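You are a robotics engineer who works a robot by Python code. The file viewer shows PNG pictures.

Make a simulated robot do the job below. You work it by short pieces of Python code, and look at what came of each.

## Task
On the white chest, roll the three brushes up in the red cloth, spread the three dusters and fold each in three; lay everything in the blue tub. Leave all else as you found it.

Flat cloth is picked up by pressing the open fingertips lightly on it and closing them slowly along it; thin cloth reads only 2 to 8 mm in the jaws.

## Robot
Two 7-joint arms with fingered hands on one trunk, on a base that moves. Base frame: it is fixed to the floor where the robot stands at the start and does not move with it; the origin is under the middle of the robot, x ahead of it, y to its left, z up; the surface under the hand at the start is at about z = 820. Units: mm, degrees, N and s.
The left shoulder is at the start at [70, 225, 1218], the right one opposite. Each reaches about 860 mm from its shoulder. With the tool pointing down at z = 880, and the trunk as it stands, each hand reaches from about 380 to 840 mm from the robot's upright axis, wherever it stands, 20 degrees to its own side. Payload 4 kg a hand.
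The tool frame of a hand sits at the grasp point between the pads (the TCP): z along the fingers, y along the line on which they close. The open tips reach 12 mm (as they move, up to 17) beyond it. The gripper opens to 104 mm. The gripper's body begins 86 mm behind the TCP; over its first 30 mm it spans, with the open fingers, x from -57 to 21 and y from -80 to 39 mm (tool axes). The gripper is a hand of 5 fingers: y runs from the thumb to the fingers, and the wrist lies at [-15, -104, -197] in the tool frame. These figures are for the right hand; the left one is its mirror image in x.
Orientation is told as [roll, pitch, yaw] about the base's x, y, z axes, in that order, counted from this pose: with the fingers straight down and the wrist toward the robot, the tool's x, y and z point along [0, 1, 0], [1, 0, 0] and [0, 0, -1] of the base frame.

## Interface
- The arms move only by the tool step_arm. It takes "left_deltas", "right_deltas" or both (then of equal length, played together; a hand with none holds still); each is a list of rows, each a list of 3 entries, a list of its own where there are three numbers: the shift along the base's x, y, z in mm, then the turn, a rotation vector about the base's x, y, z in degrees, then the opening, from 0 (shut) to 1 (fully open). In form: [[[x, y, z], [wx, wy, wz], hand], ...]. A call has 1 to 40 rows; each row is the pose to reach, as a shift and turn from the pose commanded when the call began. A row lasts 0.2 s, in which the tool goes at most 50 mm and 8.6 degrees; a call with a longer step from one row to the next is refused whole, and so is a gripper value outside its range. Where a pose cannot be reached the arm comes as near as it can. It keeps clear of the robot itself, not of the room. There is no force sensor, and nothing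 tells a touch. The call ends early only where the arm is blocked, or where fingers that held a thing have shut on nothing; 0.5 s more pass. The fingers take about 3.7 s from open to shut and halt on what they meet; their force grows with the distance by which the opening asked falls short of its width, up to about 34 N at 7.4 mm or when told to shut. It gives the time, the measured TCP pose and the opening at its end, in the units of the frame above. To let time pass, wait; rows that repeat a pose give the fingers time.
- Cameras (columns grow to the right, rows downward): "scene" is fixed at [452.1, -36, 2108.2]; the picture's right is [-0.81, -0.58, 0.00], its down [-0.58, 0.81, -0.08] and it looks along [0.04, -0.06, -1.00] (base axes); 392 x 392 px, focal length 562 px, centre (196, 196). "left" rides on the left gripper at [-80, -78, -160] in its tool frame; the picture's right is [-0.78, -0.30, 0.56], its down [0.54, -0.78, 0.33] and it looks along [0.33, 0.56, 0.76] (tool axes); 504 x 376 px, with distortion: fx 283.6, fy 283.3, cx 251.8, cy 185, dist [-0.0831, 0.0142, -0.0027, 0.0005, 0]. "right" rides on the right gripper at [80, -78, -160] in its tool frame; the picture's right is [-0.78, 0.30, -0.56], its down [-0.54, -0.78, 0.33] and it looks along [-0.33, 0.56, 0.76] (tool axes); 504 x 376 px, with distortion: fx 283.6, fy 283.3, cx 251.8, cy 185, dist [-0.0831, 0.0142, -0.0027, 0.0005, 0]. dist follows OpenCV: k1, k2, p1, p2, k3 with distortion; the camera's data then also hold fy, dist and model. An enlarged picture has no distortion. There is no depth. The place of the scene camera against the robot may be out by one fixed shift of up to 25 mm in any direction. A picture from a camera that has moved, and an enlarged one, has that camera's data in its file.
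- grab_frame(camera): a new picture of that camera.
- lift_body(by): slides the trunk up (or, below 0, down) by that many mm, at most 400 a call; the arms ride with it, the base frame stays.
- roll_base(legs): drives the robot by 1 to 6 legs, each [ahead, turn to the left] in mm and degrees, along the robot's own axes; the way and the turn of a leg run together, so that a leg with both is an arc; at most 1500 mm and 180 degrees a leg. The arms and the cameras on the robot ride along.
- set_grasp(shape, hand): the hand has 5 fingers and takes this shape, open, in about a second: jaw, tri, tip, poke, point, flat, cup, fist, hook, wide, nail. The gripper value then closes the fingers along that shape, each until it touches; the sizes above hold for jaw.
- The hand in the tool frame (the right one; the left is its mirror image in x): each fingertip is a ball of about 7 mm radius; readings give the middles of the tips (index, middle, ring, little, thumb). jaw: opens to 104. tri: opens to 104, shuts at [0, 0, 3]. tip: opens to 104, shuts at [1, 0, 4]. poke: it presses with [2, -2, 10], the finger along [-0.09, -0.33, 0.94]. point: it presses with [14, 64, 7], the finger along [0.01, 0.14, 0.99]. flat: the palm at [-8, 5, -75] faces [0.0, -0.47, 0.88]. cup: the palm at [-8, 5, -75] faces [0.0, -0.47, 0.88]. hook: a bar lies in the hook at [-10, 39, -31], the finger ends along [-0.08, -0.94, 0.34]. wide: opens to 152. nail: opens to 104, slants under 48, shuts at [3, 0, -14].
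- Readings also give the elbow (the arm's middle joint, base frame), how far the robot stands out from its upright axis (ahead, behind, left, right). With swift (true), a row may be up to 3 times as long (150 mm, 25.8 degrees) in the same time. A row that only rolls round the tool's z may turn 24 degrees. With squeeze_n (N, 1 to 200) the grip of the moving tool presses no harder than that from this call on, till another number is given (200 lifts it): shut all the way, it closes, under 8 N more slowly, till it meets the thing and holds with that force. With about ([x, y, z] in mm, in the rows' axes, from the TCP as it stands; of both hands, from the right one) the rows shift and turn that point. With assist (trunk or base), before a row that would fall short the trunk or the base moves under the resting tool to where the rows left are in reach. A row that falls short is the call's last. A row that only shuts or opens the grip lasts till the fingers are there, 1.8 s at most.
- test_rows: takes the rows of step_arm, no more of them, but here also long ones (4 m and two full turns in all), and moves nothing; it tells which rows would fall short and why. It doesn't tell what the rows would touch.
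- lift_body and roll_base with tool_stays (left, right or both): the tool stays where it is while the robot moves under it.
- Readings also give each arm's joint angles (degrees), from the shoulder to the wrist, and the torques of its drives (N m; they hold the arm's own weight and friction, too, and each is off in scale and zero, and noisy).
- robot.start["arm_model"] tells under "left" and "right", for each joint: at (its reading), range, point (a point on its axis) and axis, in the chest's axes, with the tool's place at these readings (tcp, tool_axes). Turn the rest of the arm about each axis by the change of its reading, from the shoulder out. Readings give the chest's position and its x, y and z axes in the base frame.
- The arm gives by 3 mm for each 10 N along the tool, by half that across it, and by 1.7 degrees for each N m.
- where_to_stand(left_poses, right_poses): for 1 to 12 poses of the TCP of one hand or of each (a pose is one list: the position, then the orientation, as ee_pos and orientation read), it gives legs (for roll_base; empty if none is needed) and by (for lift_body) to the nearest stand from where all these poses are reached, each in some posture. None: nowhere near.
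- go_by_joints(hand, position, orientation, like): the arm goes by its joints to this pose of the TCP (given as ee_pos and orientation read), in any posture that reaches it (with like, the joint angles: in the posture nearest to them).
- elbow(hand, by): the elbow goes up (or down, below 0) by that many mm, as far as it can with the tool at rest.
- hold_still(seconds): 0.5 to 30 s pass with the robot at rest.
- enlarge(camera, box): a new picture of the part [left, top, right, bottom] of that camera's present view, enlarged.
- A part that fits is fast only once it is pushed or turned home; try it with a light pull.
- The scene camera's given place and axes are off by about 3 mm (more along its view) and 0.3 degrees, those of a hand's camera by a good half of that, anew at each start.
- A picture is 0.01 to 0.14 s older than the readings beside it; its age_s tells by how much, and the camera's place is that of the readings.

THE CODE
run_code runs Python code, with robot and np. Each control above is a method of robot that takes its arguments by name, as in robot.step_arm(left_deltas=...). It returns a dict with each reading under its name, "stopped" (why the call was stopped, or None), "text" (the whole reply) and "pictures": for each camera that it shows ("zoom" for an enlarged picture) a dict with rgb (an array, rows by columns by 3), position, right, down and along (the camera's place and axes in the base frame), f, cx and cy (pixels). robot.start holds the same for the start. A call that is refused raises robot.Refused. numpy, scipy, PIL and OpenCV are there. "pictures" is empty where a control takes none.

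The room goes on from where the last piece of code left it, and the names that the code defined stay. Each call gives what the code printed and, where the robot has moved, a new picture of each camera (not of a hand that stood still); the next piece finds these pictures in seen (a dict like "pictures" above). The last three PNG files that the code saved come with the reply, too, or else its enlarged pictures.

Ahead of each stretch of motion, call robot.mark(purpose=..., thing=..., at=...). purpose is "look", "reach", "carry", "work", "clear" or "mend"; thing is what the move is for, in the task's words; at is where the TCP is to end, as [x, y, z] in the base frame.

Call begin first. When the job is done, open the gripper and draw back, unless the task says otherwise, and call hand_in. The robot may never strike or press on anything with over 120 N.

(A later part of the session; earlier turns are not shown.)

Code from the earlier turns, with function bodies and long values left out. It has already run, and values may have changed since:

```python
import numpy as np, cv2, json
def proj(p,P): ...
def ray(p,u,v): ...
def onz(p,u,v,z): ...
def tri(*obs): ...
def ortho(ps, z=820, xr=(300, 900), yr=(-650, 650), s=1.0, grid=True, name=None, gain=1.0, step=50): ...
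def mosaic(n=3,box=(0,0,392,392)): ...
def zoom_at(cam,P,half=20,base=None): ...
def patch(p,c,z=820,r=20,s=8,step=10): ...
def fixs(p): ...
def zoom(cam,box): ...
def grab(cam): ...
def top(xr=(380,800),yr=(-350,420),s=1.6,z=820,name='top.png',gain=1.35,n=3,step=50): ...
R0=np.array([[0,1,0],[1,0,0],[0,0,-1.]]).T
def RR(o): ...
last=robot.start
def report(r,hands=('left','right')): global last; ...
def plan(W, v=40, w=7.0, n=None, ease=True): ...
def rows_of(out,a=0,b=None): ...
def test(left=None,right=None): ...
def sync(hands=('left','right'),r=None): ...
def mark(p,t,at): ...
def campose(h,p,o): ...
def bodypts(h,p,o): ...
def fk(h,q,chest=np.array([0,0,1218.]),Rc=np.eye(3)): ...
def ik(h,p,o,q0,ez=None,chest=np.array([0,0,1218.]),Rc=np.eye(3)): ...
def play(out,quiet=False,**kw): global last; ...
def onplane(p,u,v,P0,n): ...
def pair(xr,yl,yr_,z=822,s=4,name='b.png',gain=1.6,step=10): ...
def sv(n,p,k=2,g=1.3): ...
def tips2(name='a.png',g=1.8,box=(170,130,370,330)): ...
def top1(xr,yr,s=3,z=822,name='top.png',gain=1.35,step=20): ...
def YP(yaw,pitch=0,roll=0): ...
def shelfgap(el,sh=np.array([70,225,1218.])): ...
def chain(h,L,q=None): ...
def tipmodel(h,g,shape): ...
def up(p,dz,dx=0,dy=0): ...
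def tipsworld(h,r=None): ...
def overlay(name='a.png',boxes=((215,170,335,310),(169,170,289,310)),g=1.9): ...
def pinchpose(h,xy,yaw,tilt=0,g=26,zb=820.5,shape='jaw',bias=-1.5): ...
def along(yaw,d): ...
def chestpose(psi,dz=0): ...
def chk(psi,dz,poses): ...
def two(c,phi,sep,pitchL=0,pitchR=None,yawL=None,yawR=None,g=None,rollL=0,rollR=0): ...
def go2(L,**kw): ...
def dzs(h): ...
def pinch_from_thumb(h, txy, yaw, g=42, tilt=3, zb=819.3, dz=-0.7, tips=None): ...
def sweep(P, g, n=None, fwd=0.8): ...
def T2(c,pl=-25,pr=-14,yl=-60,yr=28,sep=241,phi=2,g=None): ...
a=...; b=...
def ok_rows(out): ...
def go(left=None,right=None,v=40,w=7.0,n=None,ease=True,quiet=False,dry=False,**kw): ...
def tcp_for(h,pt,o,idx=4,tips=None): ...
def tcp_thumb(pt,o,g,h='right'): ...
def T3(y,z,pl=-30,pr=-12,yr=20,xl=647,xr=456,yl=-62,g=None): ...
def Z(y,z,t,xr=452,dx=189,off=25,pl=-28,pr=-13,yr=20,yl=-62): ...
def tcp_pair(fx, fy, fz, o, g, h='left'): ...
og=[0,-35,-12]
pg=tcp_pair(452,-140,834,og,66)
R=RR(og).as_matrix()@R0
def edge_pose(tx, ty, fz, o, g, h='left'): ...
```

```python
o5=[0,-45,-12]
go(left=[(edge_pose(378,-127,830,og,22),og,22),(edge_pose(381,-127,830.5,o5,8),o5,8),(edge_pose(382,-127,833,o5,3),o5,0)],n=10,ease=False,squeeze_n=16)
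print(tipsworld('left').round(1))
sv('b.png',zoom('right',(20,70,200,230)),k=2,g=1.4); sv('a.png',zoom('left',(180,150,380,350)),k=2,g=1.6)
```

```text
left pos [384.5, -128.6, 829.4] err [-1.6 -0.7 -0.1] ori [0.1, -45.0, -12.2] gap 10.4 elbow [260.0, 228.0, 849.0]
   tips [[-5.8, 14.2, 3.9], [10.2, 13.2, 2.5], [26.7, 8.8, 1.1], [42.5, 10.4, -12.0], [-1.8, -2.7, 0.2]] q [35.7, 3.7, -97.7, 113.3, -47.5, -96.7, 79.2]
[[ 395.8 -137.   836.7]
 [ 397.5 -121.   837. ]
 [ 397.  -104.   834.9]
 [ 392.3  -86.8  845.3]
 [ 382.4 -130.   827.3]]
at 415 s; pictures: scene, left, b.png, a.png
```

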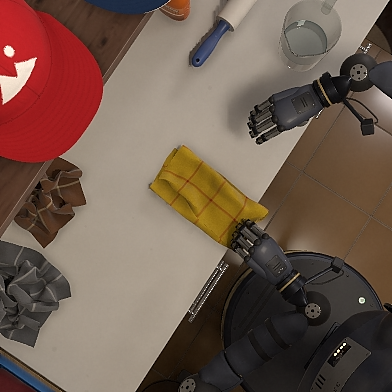

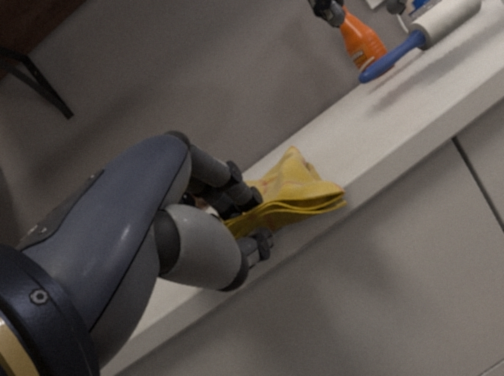

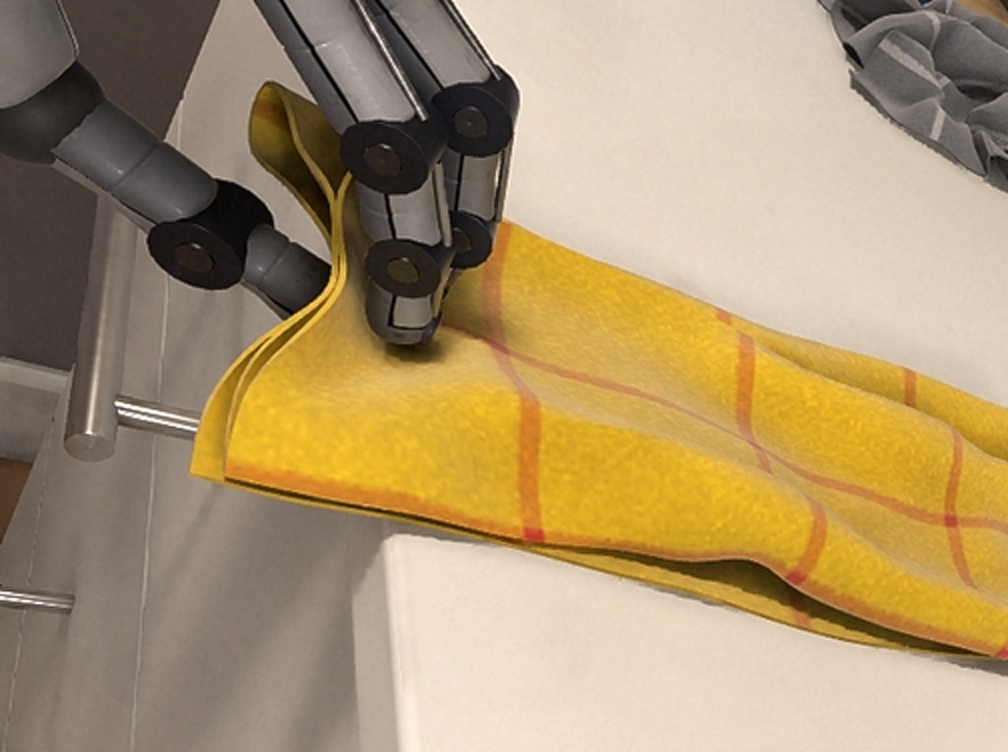

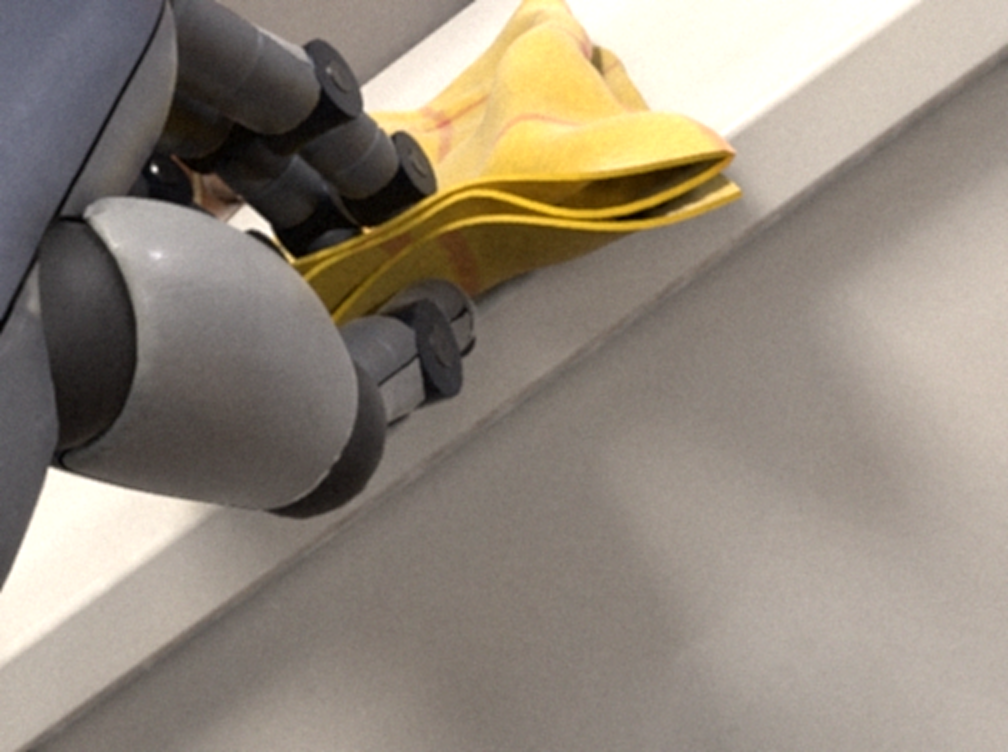

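```python
mark('carry','folded yellow duster',(540,230,1112))
W=[((400,-128,860),[0,-45,-12],None),((505,-105,1010),[0,-55,-14],None),((545,-20,1100),[0,-66,-12],None),((540,230,1112),[0,-70,-4],None)]
go(left=W,v=[15,30,32,36])
sv('a.png',grab('left'),k=2,g=1.5); sv('b.png',grab('right'),k=2,g=1.4)
print(last['chest'] if 'chest' in last else [k for k in last])
```

```text
left pos [538.1, 229.9, 1111.4] err [-1.9 -0.1 -0.6] ori [0.1, -69.9, -4.2] gap 7.7 elbow [170.0, 531.0, 1044.0]
   tips [[-7.2, 14.0, 4.7], [9.3, 11.6, 4.8], [27.6, 6.4, 0.1], [42.4, 7.5, -12.5], [-3.2, -3.3, -0.2]] q [48.4, 70.5, -53.6, 140.6, -26.0, -59.9, 90.9]
['stopped', 'text', 'clock', 'left_ee_pos', 'left_orientation', 'left_finger_gap', 'left_shape', 'left_fingertips', 'left_joint angles', 'left_joint torques', 'left_elbow', 'right_ee_pos', 'right_orientation', 'right_finger_gap', 'right_shape', 'right_fingertips', 'right_joint angles', 'right_joint torques', 'right_elbow', "left joints allow a turn about the tool's z of", 'trunk travel left (down, up)', 'robot x, y, heading', 'stands out', 'chest position', 'chest axes', 'pictures']
at 421 s; pictures: scene, left, a.png, b.png
```

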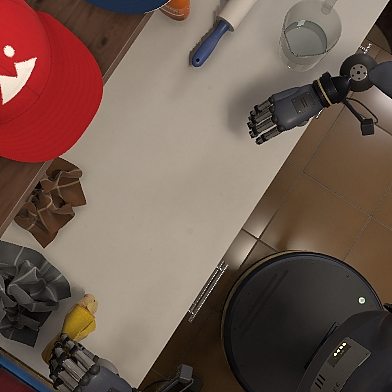

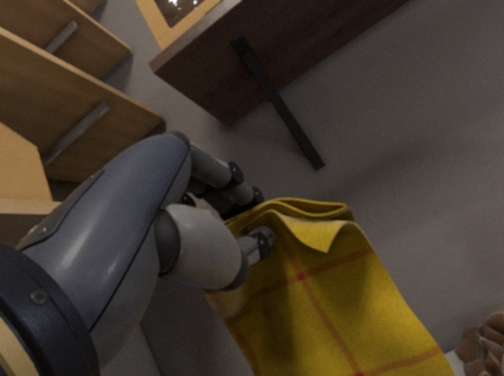

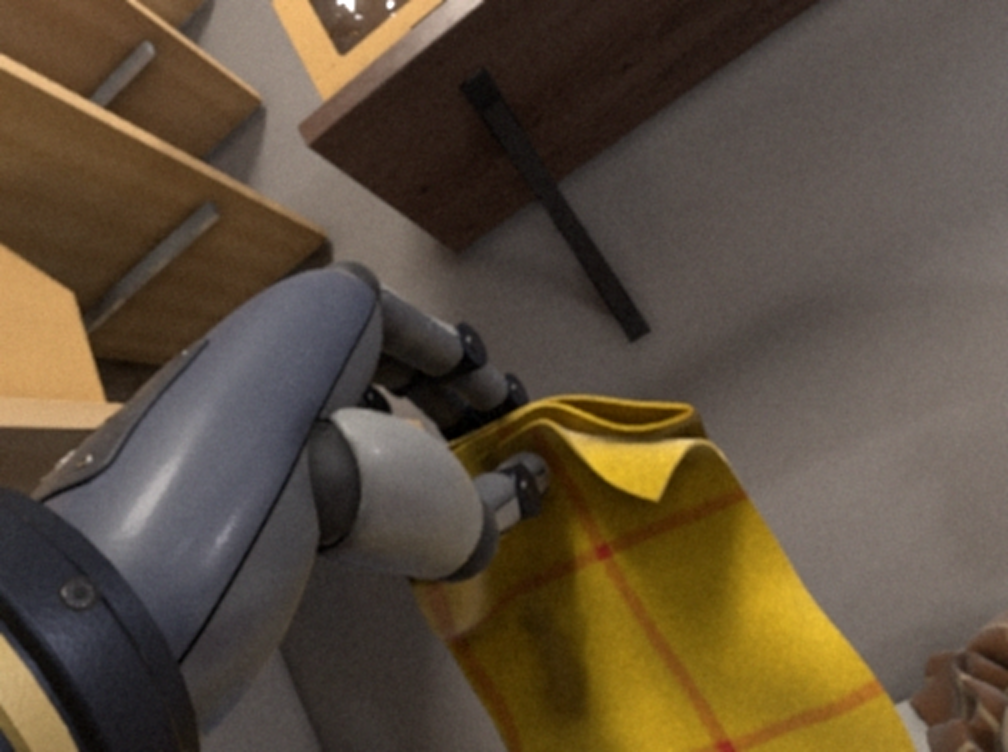

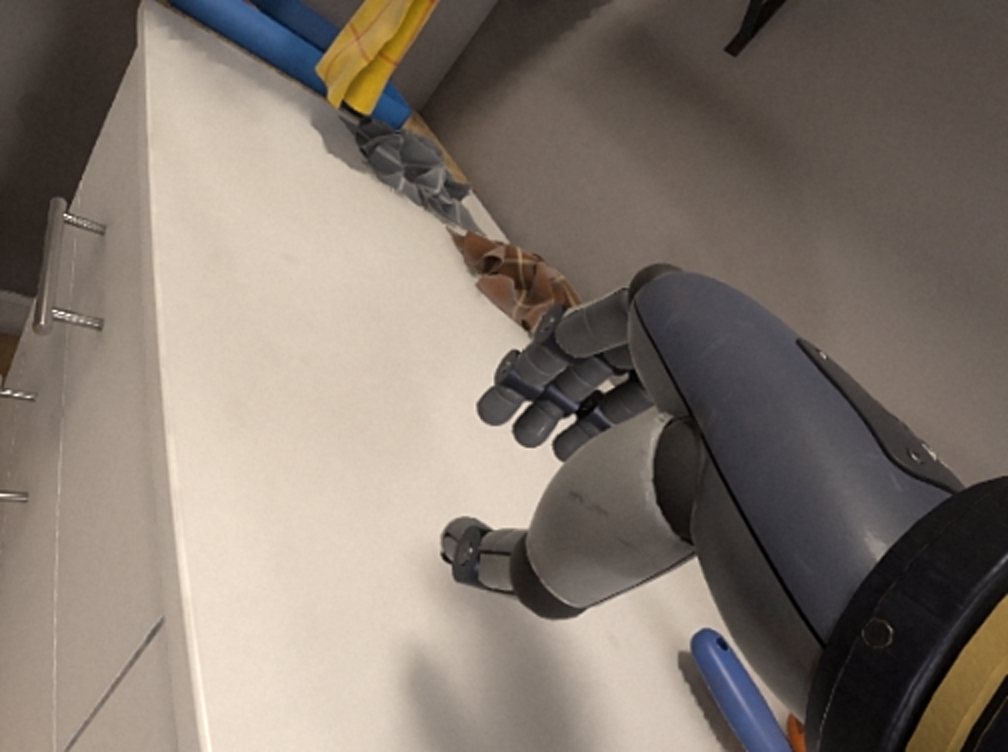

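```python
pr_=zoom('right',(130,0,250,80)); sv('b.png',pr_,k=2,g=1.4)
ps=zoom('scene',(20,270,140,390)); sv('c.png',ps,k=2,g=1.4)
g=grab('right')
for uv in[(316,70),(335,108),(370,113)]:
    d=ray(g,uv[0]/2,uv[1]/2); 
    print([ (g['position']+d*(y-g['position'][1])/d[1]).round().tolist() for y in(170,230,290)])
gl=grab('left'); 
for uv in[(330,245),(0,60),(215,210),(90,330),(120,405),(0,400)]:
    print(uv,onz(gl,uv[0]/2,uv[1]/2,1230).round())
print(last['chest position'],last['trunk travel left (down, up)'])
```

```text
[[507.0, 170.0, 899.0], [525.0, 230.0, 886.0], [543.0, 290.0, 874.0]]
[[540.0, 170.0, 878.0], [562.0, 230.0, 863.0], [584.0, 290.0, 848.0]]
[[572.0, 170.0, 892.0], [598.0, 230.0, 879.0], [623.0, 290.0, 865.0]]
(330, 245) [ 539.  255. 1230.]
(0, 60) [ 415.  245. 1230.]
(215, 210) [ 486.  260. 1230.]
(90, 330) [ 485.  332. 1230.]
(120, 405) [ 529.  384. 1230.]
(0, 400) [ 478.  384. 1230.]
[0.2, -0.1, 1118.4] [-614.0, 326.0]
at 422 s; pictures: b.png, c.png
```

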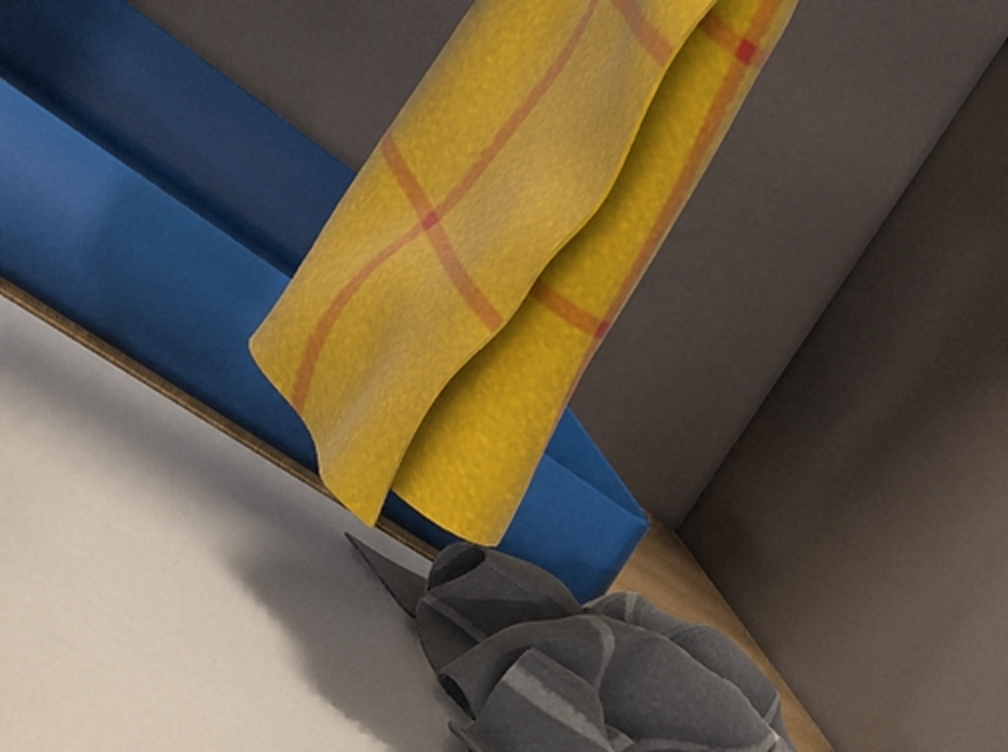

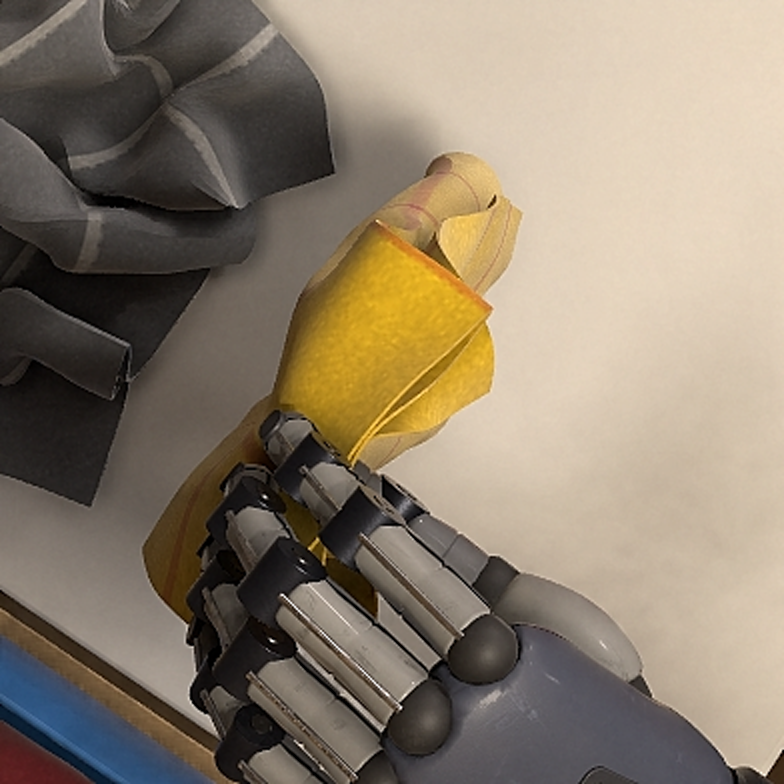

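```python
pz=zoom('left',(0,150,120,270)); sv('a.png',pz,k=2,g=1.6)
for uv in[(60,428),(60,402),(10,428),(110,428)]:
    d=ray(gl,uv[0]/2,uv[1]/2); print(uv,[ (gl['position']+d*(y-gl['position'][1])/d[1]).round().tolist() for y in(370,390,410)])
print(gl['position'])
```

```text
(60, 428) [[489.0, 370.0, 1210.0], [502.0, 390.0, 1221.0], [515.0, 410.0, 1232.0]]
(60, 402) [[492.0, 370.0, 1222.0], [505.0, 390.0, 1234.0], [518.0, 410.0, 1246.0]]
(10, 428) [[471.0, 370.0, 1210.0], [482.0, 390.0, 1221.0], [494.0, 410.0, 1232.0]]
(110, 428) [[510.0, 370.0, 1210.0], [524.0, 390.0, 1221.0], [539.0, 410.0, 1232.0]]
[ 356.1  162.9 1093.6]
at 422 s; pictures: a.png
```

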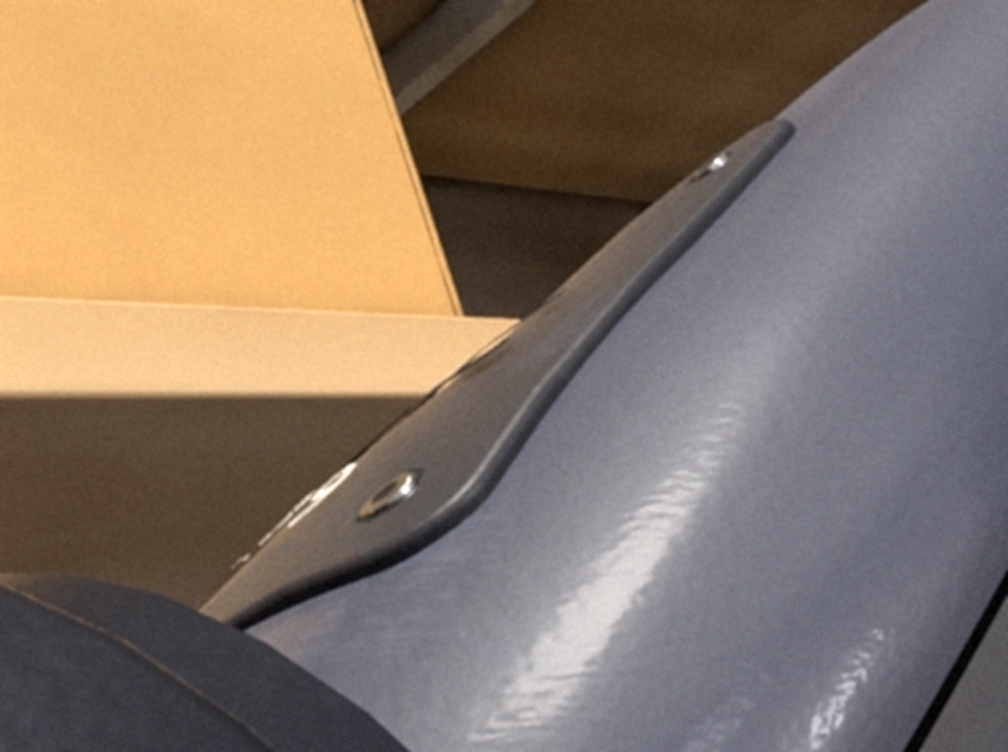

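```python
mark('carry','folded yellow duster',(645,600,1095))
go(left=[((575,400,1122),[0,-72,-2],None),((625,560,1118),[0,-72,-2],None),((645,600,1095),[0,-66,-3],None)],v=[30,30,20])
sv('a.png',grab('left'),k=2,g=1.6); sv('b.png',zoom('right',(100,0,280,100)),k=2,g=1.4)
```

```text
left pos [642.8, 600.3, 1094.8] err [-2.2  0.3 -0.2] ori [0.3, -66.1, -3.3] gap 7.7 elbow [126.0, 540.0, 1036.0]
   tips [[-7.2, 14.0, 4.7], [9.3, 11.6, 4.8], [27.6, 6.4, 0.1], [42.4, 7.5, -12.5], [-3.2, -3.3, -0.2]] q [23.5, 73.0, -9.8, 73.9, -4.0, 16.1, 77.8]
at 428 s; pictures: scene, left, a.png, b.png
```

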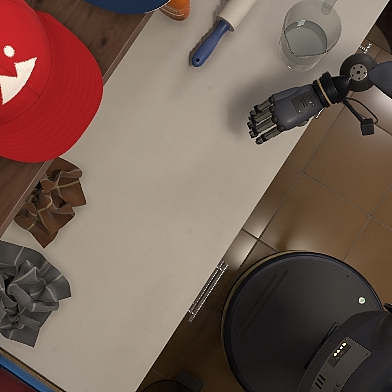

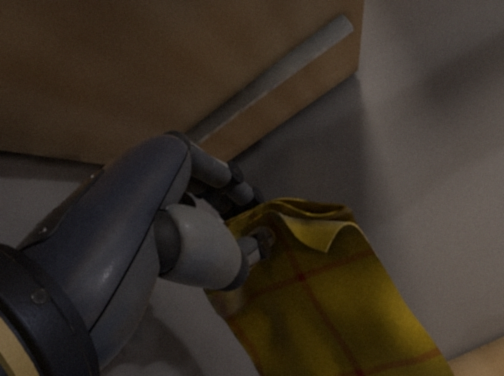

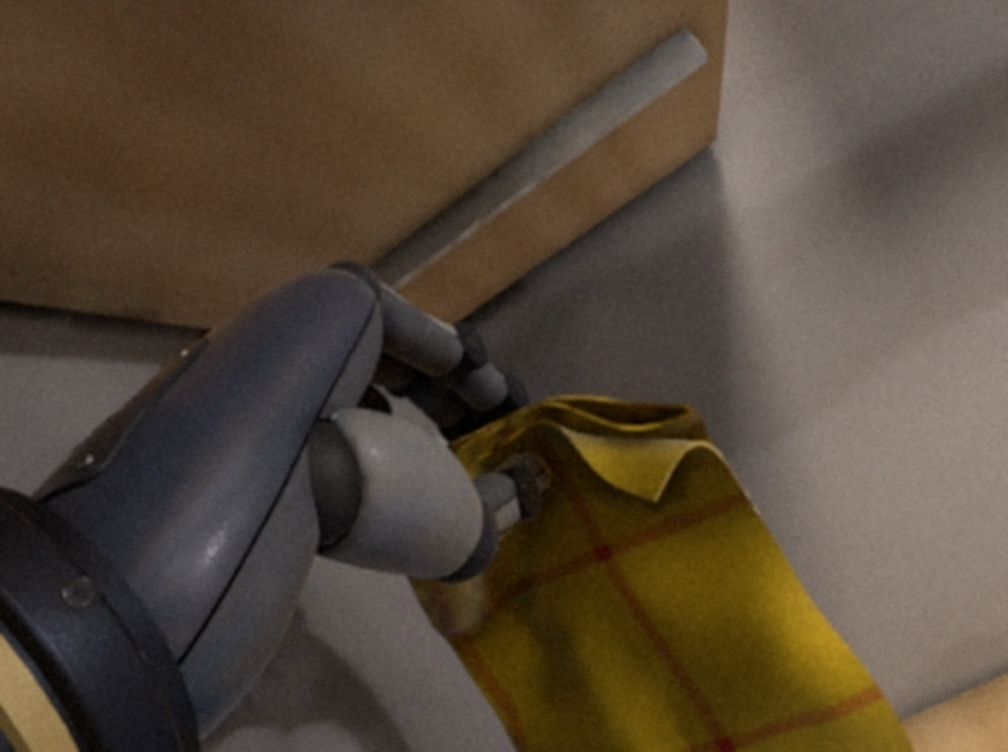

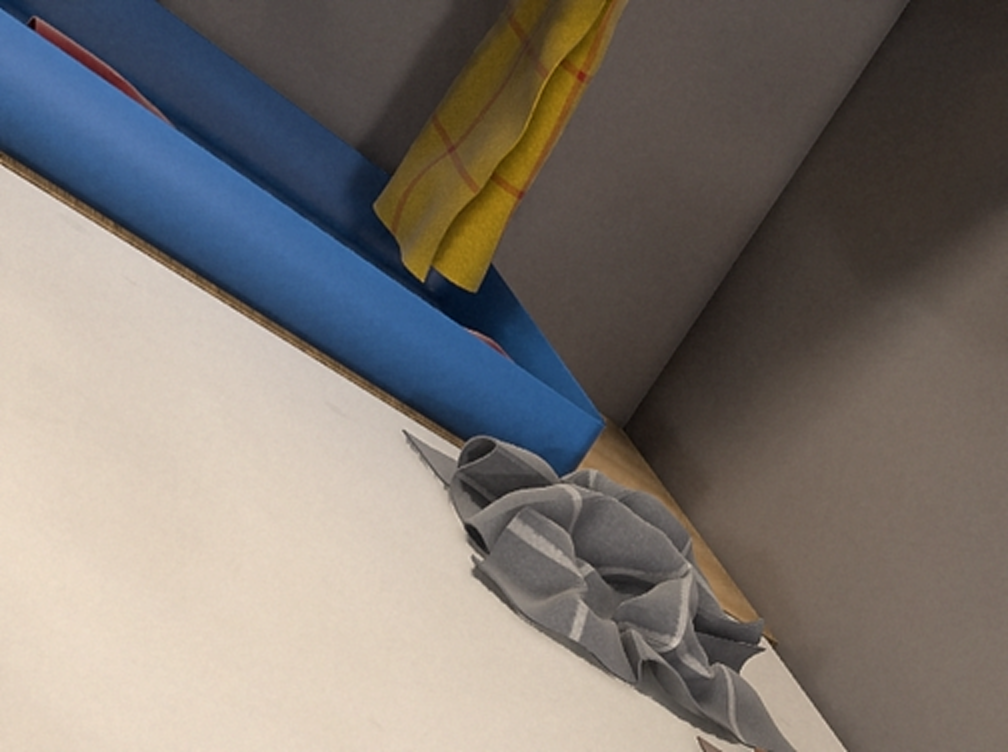

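```python
mark('carry','folded yellow duster',(520,597,915))
go(left=[((672,601,1066),[0,-62,-4],None),((635,600,1040),[0,-56,-4],None),((525,597,918),[0,-36,-5],None)],v=[16,18,24])
sv('a.png',grab('left'),k=2,g=1.8); sv('b.png',zoom('right',(100,0,280,100)),k=2,g=1.4)
```

```text
left pos [524.0, 597.9, 917.3] err [-1.   0.9 -0.7] ori [-0.2, -36.1, -4.9] gap 7.4 elbow [30.0, 550.0, 1068.0]
   tips [[-7.2, 13.0, 3.8], [10.0, 10.0, 3.7], [27.6, 6.4, 0.1], [42.4, 7.5, -12.5], [-3.2, -3.3, -0.2]] q [-50.5, 76.9, 42.2, 87.3, -34.5, 18.0, 112.9]
at 432 s; pictures: scene, left, a.png, b.png
```

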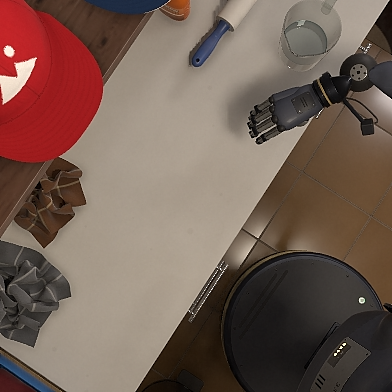

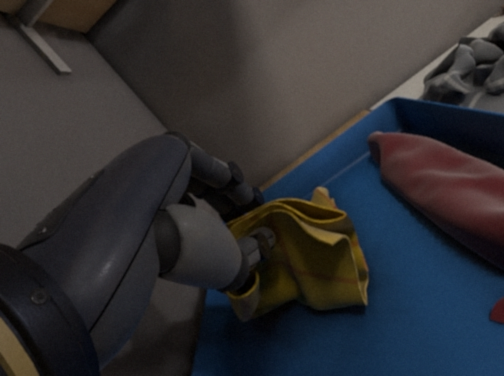

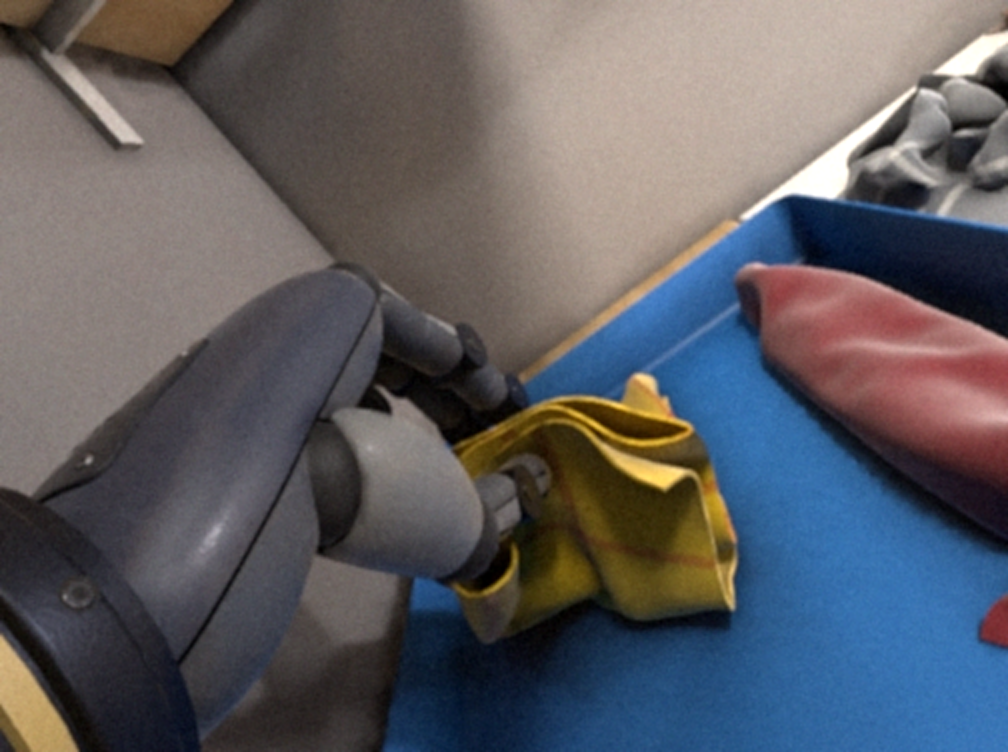

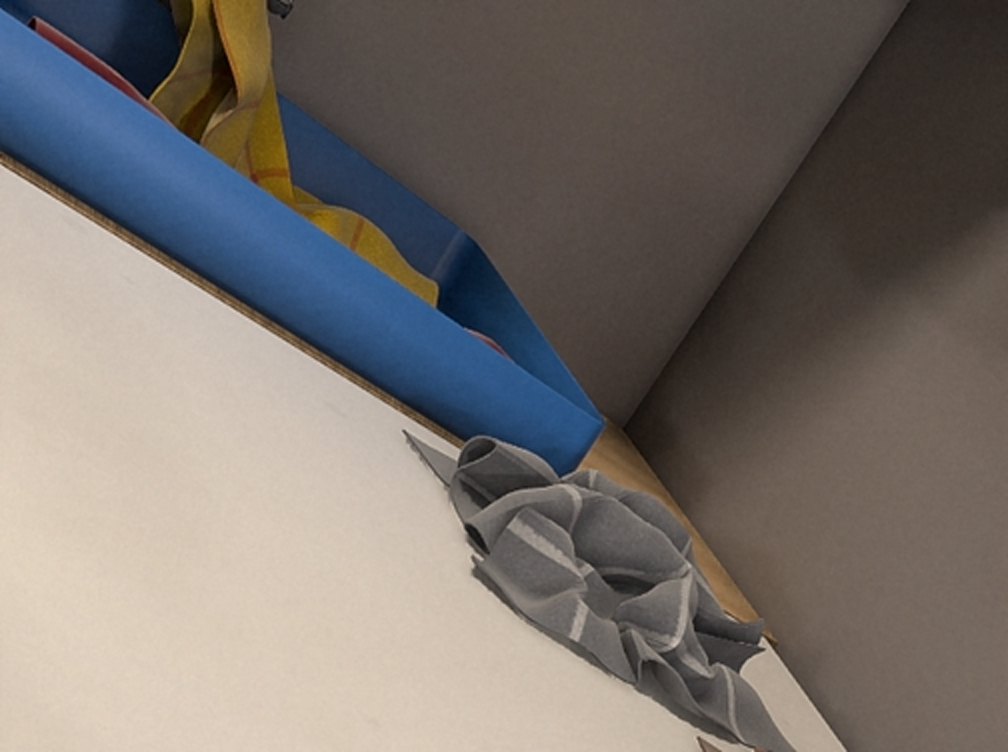

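```python
mark('carry','folded yellow duster',(446,592,846))
go(left=[((470,594,872),[0,-28,-6],None),((446,592,846),[0,-26,-7],None)],v=16)
sv('a.png',grab('left'),k=2,g=1.8); sv('b.png',zoom('right',(60,0,280,100)),k=2,g=1.4)
```

```text
left pos [444.9, 592.1, 846.3] err [-1.1  0.1  0.3] ori [-0.1, -26.2, -7.1] gap 7.4 elbow [-23.0, 527.0, 1021.0]
   tips [[-7.2, 13.0, 3.8], [10.0, 10.0, 3.7], [27.6, 6.4, 0.1], [42.4, 7.5, -12.5], [-3.2, -3.3, -0.2]] q [-49.0, 63.8, 44.0, 92.3, -61.9, 29.6, 127.8]
at 434 s; pictures: scene, left, a.png, b.png
```

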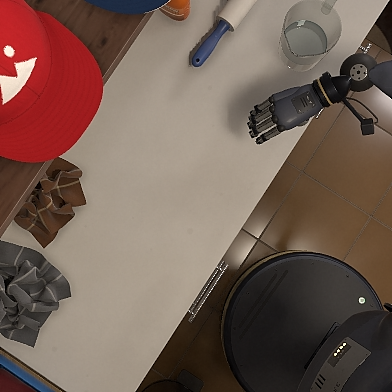

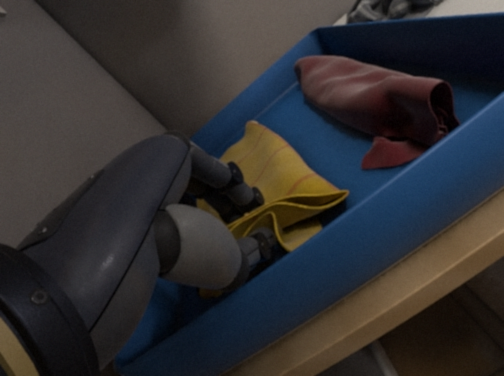

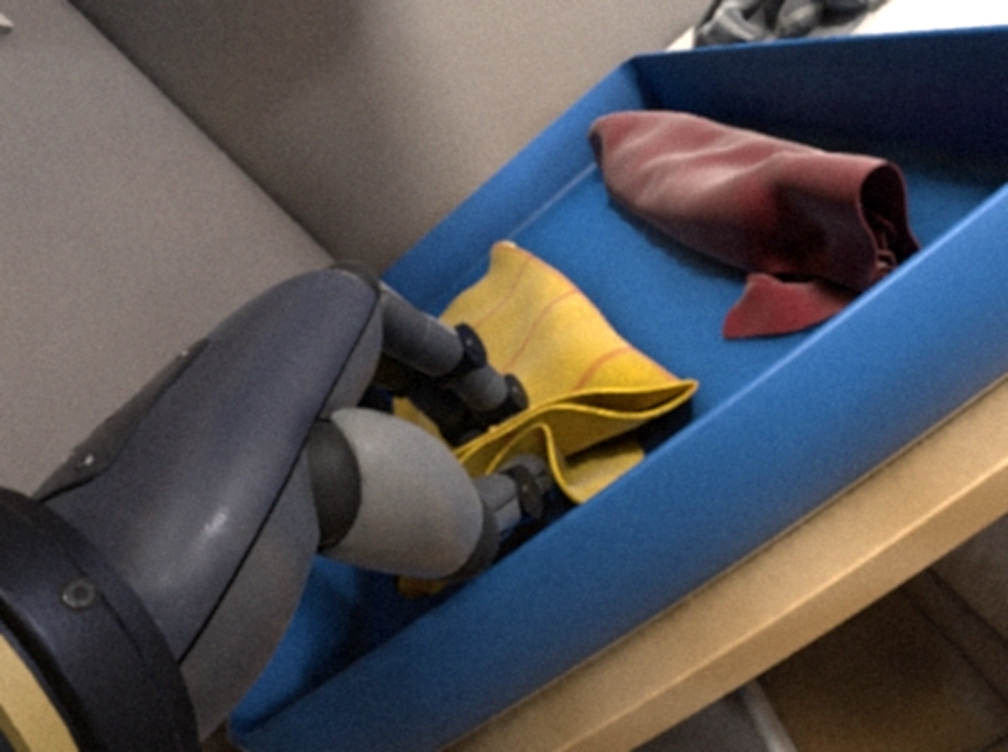

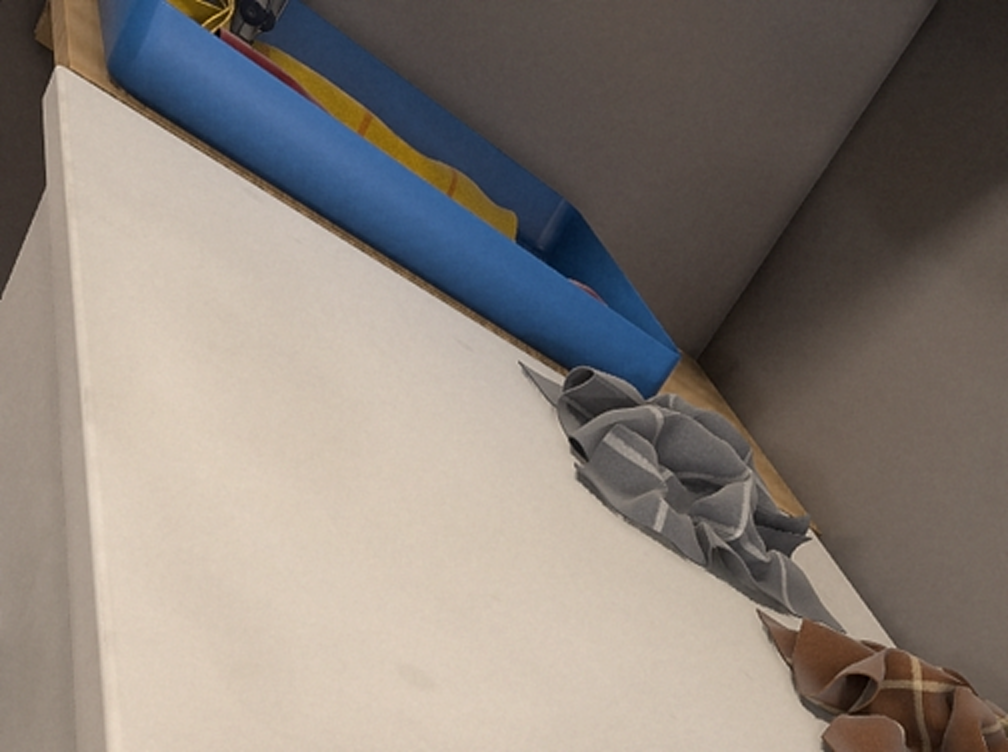

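```python
mark('clear','folded yellow duster',(440,590,940))
go(left=[((448,592,842),[0,-22,-7],14),((449,592,845),[0,-20,-7],36),((438,592,875),[0,-20,-7],42),((450,585,945),[0,-12,-5],42)],v=[6,6,12,22])
g=grab('left'); sv('a.png',g,k=2,g=1.8)
ortho(g,z=830,xr=(370,760),yr=(400,730),s=2.2,gain=2,step=20,name='c.png');
```

```text
left pos [448.8, 585.3, 944.3] err [-1.2  0.3 -0.7] ori [-0.1, -11.9, -5.0] gap 41.9 elbow [11.0, 544.0, 1053.0]
   tips [[-5.9, 27.5, 4.2], [11.4, 27.6, 3.6], [28.5, 28.5, -0.2], [41.3, 30.8, -11.7], [0.1, -29.4, 2.9]] q [-47.7, 71.9, 60.4, 96.7, -87.5, 55.1, 162.7]
at 437 s; pictures: scene, left, a.png, c.png
```

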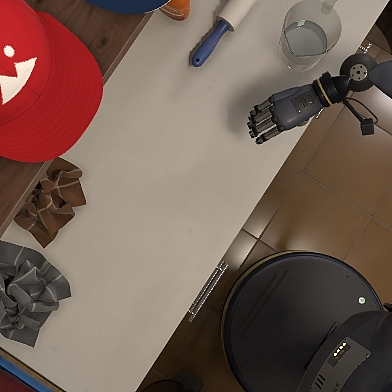

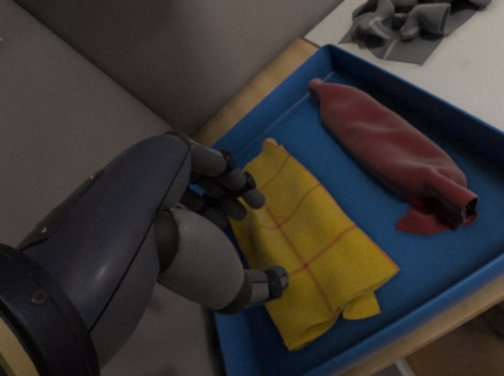

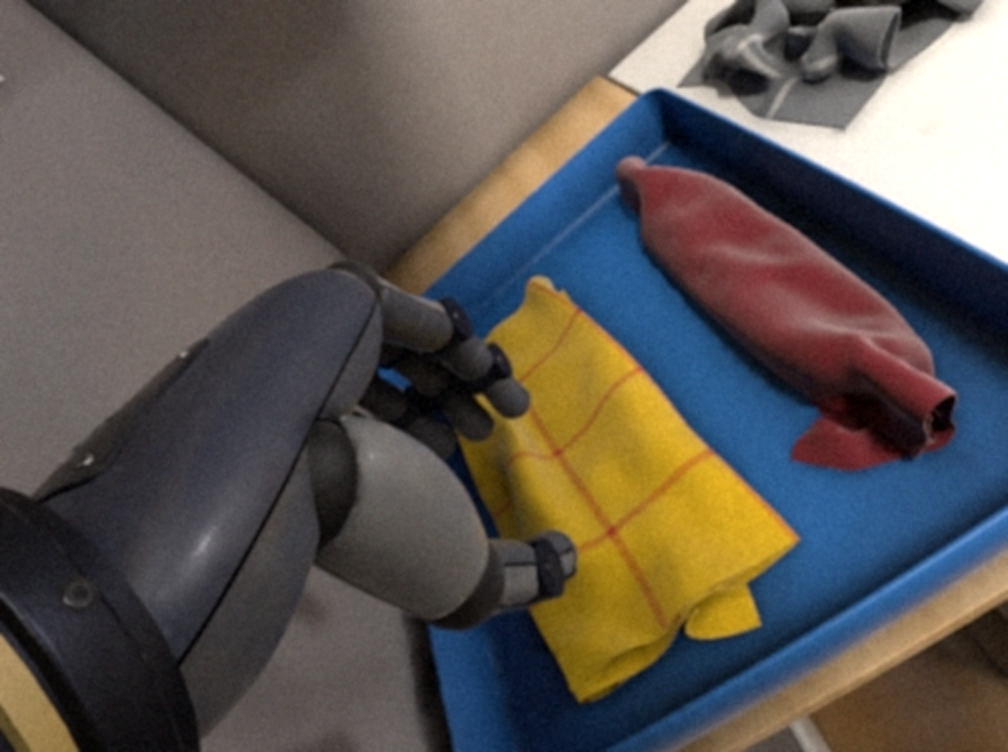

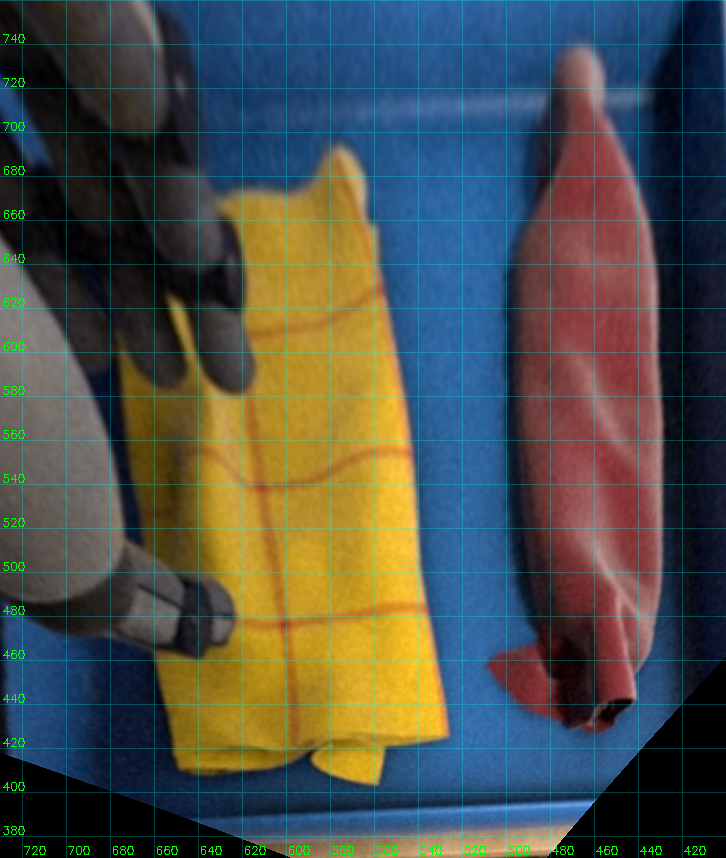

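```python
pg_=top1((590,850),(170,410),s=4,z=822,name='c.png',step=10,gain=1.9)
sv('b.png',zoom('right',(165,50,245,125)),k=2,g=1.7)
sv('a.png',zoom('left',(330,0,504,80)),k=2,g=1.7)
```

```text
at 437 s; pictures: c.png, b.png, a.png
```

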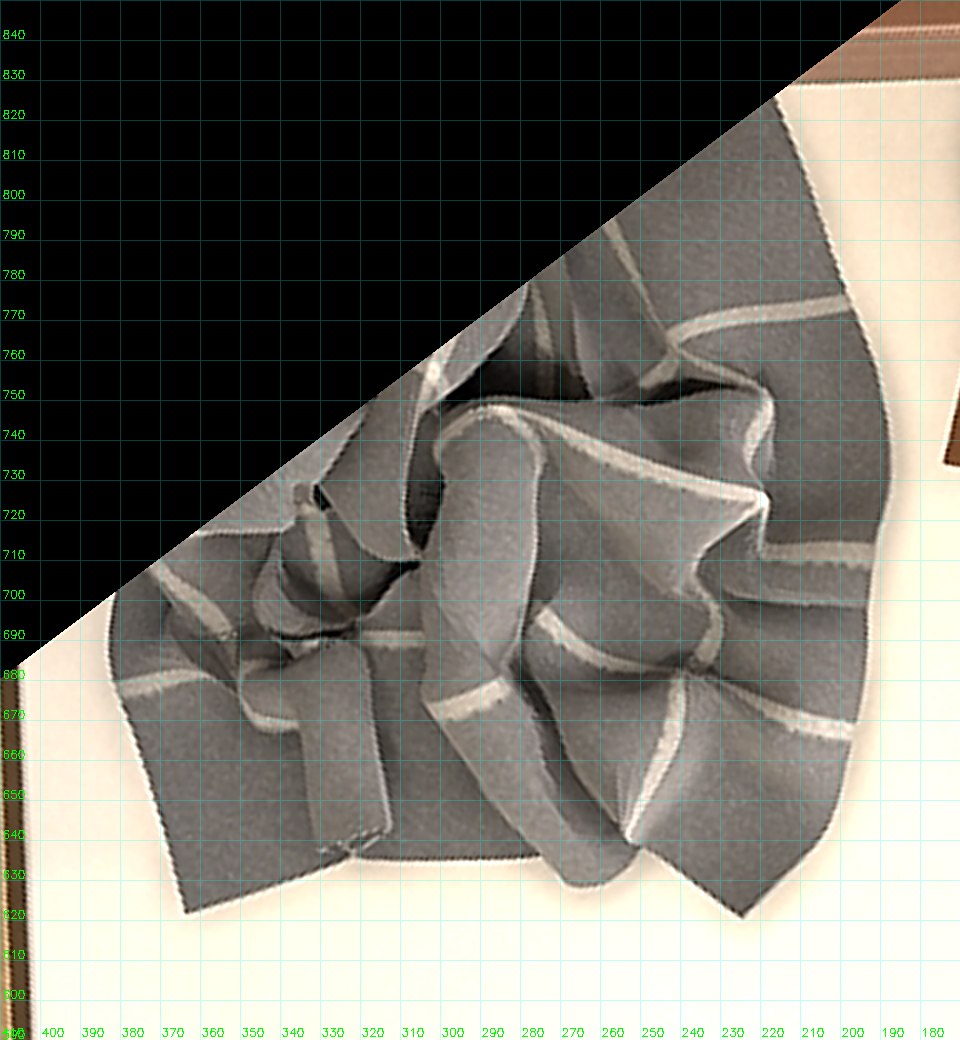

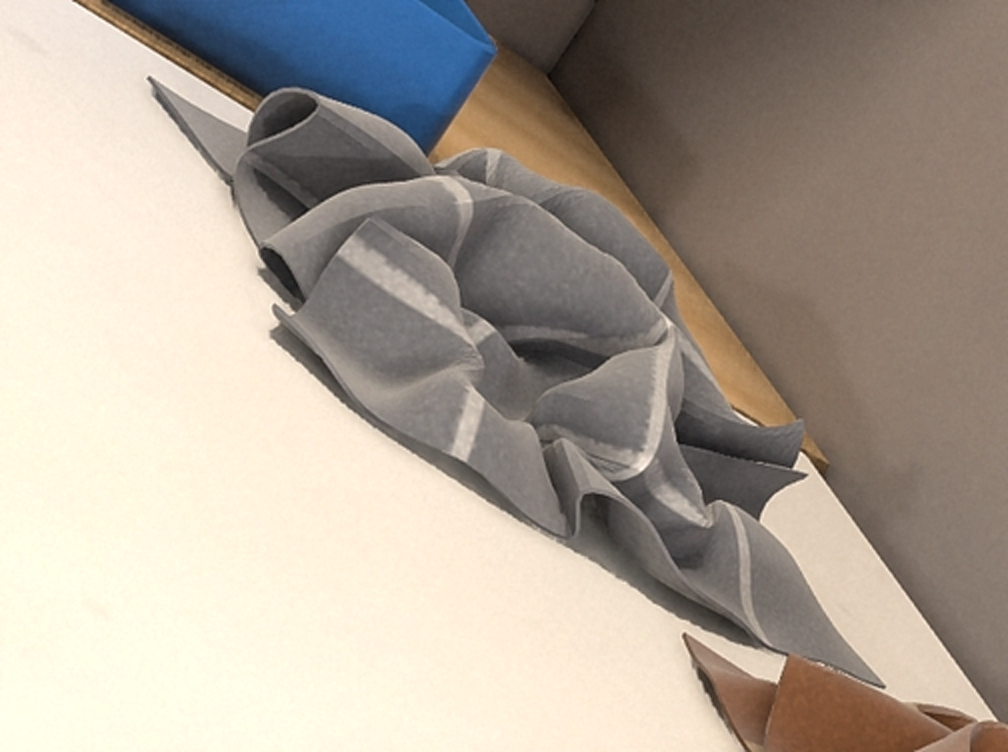

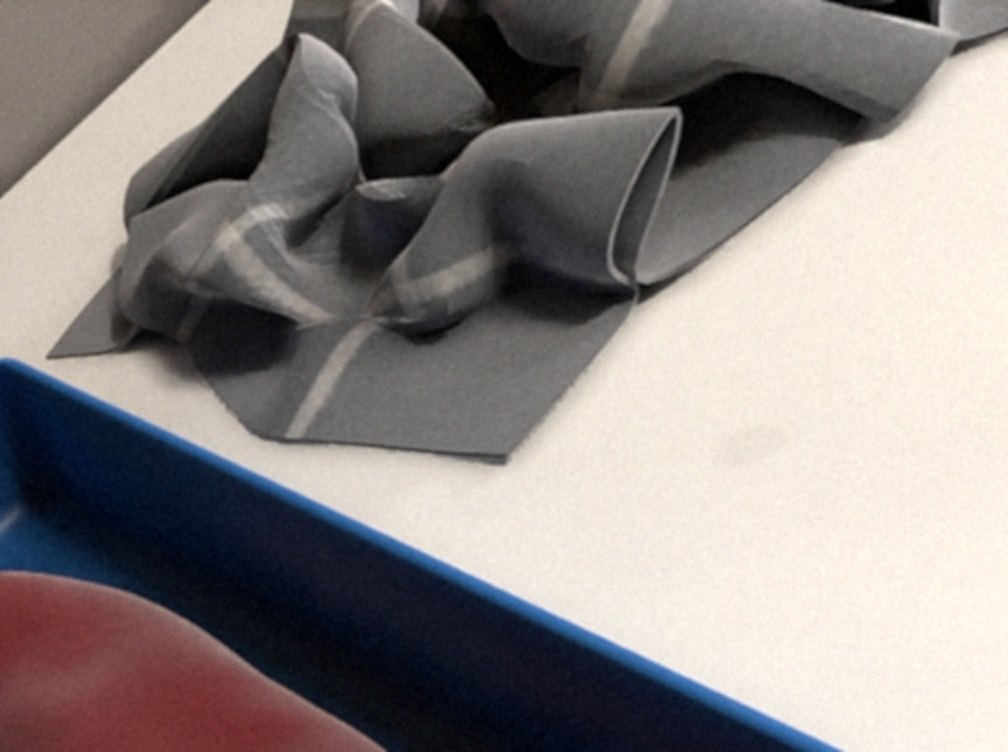

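```python
oL=[0,4,10]; oR=[0,4,65]
pL=tcp_pair(652,350,868,oL,60,'left'); pR=tcp_pair(653,229,872,oR,60,'right')
print(bodypts('left',pL,oL),bodypts('right',pR,oR))
mark('reach','near corners of the grey duster',pL)
go(left=[((520,470,945),[0,-8,2],50),((595,360,905),[0,2,8],58),(pL,oL,60)],right=[((540,-90,935),[0,-15,60],44),((620,150,905),[0,0,64],56),(pR,oR,60)],v=38)
a=zoom('left',(180,120,380,320)); b=zoom('right',(124,120,324,320))
sv('a.png',a,k=2,g=1.8); sv('b.png',b,k=2,g=1.8)
```

```text
{'wrist': array([ 525.,  340., 1078.]), 'cam': array([ 564.,  251., 1040.]), 'z': array([-0.07, -0.01, -1.  ])} {'wrist': array([ 611.,  109., 1082.]), 'cam': array([ 534.,  170., 1044.]), 'z': array([-0.03, -0.06, -1.  ])}
of 16 rows: left hand would fall short: row 12, 13, 14, 15, 16 (row 12: joint 5, 7 at its end (1 is at the shoulder); short by 10.0 mm and 1.0 degrees; another posture of the arm reaches the last pose; with assist the robot looks for a place from which the rows are in reach)
left fingertips at the last pose, as now bent (base frame): [[643.0, 340.0, 868.0], [640.0, 357.0, 868.0], [637.0, 374.0, 872.0], [638.0, 388.0, 884.0], [586.0, 336.0, 873.0]]
right fingertips at the last pose, as now bent (base frame): [[640.0, 220.0, 873.0], [655.0, 214.0, 873.0], [671.0, 208.0, 877.0], [685.0, 204.0, 889.0], [624.0, 173.0, 878.0]]
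Traceback (most recent call last):
  File "code141", line 5, in <module>
    go(left=[((520,470,945),[0,-8,2],50),((595,360,905),[0,2,8],58),(pL,oL,60)],right=[((540,-90,935),[0,-15,60],44),((620,150,905),[0,0,64],56),(pR,oR,60)],v=38)
    ~~^^^^^^^^^^^^^^^^^^^^^^^^^^^^^^^^^^^^^^^^^^^^^^^^^^^^^^^^^^^^^^^^^^^^^^^^^^^^^^^^^^^^^^^^^^^^^^^^^^^^^^^^^^^^^^^^^^^^^^^^^^^^^^^^^^^^^^^^^^^^^^^^^^^^^^^^^^^^
  File "code96", line 11, in go
    if not good: raise RuntimeError('not in reach; nothing moved')
                 ^^^^^^^^^^^^^^^^^^^^^^^^^^^^^^^^^^^^^^^^^^^^^^^^^
RuntimeError: not in reach; nothing moved
at 437 s; pictures: scene
```

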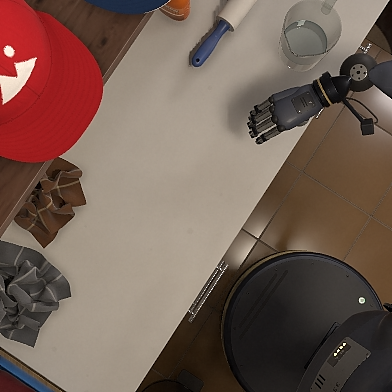

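```python
for nm,W in dict(a=[((520,520,960),[0,-50,5],50),((570,390,940),[0,-52,20],58),((600,345,905),[0,-20,20],60),(pL,oL,60)],
                 b=[((520,520,960),[0,-40,15],50),((570,390,940),[0,-35,30],58),(pL,oL,60)],
                 c=[((520,520,960),[0,-62,5],50),((570,380,950),[0,-60,15],58),(pL,oL,60)],
                 d=[((520,520,960),[0,-25,35],50),((570,390,930),[0,-15,40],58),(pL,oL,60)]).items():
    print(nm); go(left=W,v=38,dry=True)
print([ (j['range']) for j in robot.start['arm_model']['left']['joints']] if 'joints' in robot.start['arm_model']['left'] else robot.start['arm_model']['left'].keys())
```

```text
a
of 19 rows: left hand would fall short: row 10, 11, 12, 13, 14, 15, 16, 17, 18, 19 (row 10: the arm would meet the robot's body; short by 13.0 mm and 2.0 degrees; another posture of the arm reaches the last pose; with assist the robot looks for a place from which the rows are in reach)
left fingertips at the last pose, as now bent (base frame): [[643.0, 340.0, 868.0], [640.0, 357.0, 868.0], [637.0, 374.0, 872.0], [638.0, 388.0, 884.0], [586.0, 336.0, 873.0]]
NOT ok
b
of 16 rows: left hand would fall short: row 7, 8, 9, 10, 11, 12, 13, 14, 15, 16 (row 7: joint 5, 7 at its end (1 is at the shoulder); short by 8.0 mm and 1.0 degrees; another posture of the arm reaches the last pose; with assist the robot looks for a place from which the rows are in reach)
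left fingertips at the last pose, as now bent (base frame): [[643.0, 340.0, 868.0], [640.0, 357.0, 868.0], [637.0, 374.0, 872.0], [638.0, 388.0, 884.0], [586.0, 336.0, 873.0]]
NOT ok
c
of 22 rows: left hand would fall short: row 14, 15, 16, 17, 18, 19, 20, 21, 22 (row 14: the arm would meet the robot's body; short by 8.0 mm and 5.0 degrees; another posture of the arm reaches the last pose; with assist the robot looks for a place from which the rows are in reach)
left fingertips at the last pose, as now bent (base frame): [[643.0, 340.0, 868.0], [640.0, 357.0, 868.0], [637.0, 374.0, 872.0], [638.0, 388.0, 884.0], [586.0, 336.0, 873.0]]
NOT ok
d
of 16 rows: left hand would fall short: row 6, 7, 8, 9, 10, 11, 12, 13, 14, 15, 16 (row 6: joint 5, 7 at its end (1 is at the shoulder); short by 17.0 mm and 6.0 degrees; another posture of the arm reaches the last pose; with assist the robot looks for a place from which the rows are in reach)
left fingertips at the last pose, as now bent (base frame): [[643.0, 340.0, 868.0], [640.0, 357.0, 868.0], [637.0, 374.0, 872.0], [638.0, 388.0, 884.0], [586.0, 336.0, 873.0]]
NOT ok
dict_keys(['at', 'range', 'point', 'axis', 'slides', 'tcp', 'tool_axes'])
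at 437 s; pictures: scene
```

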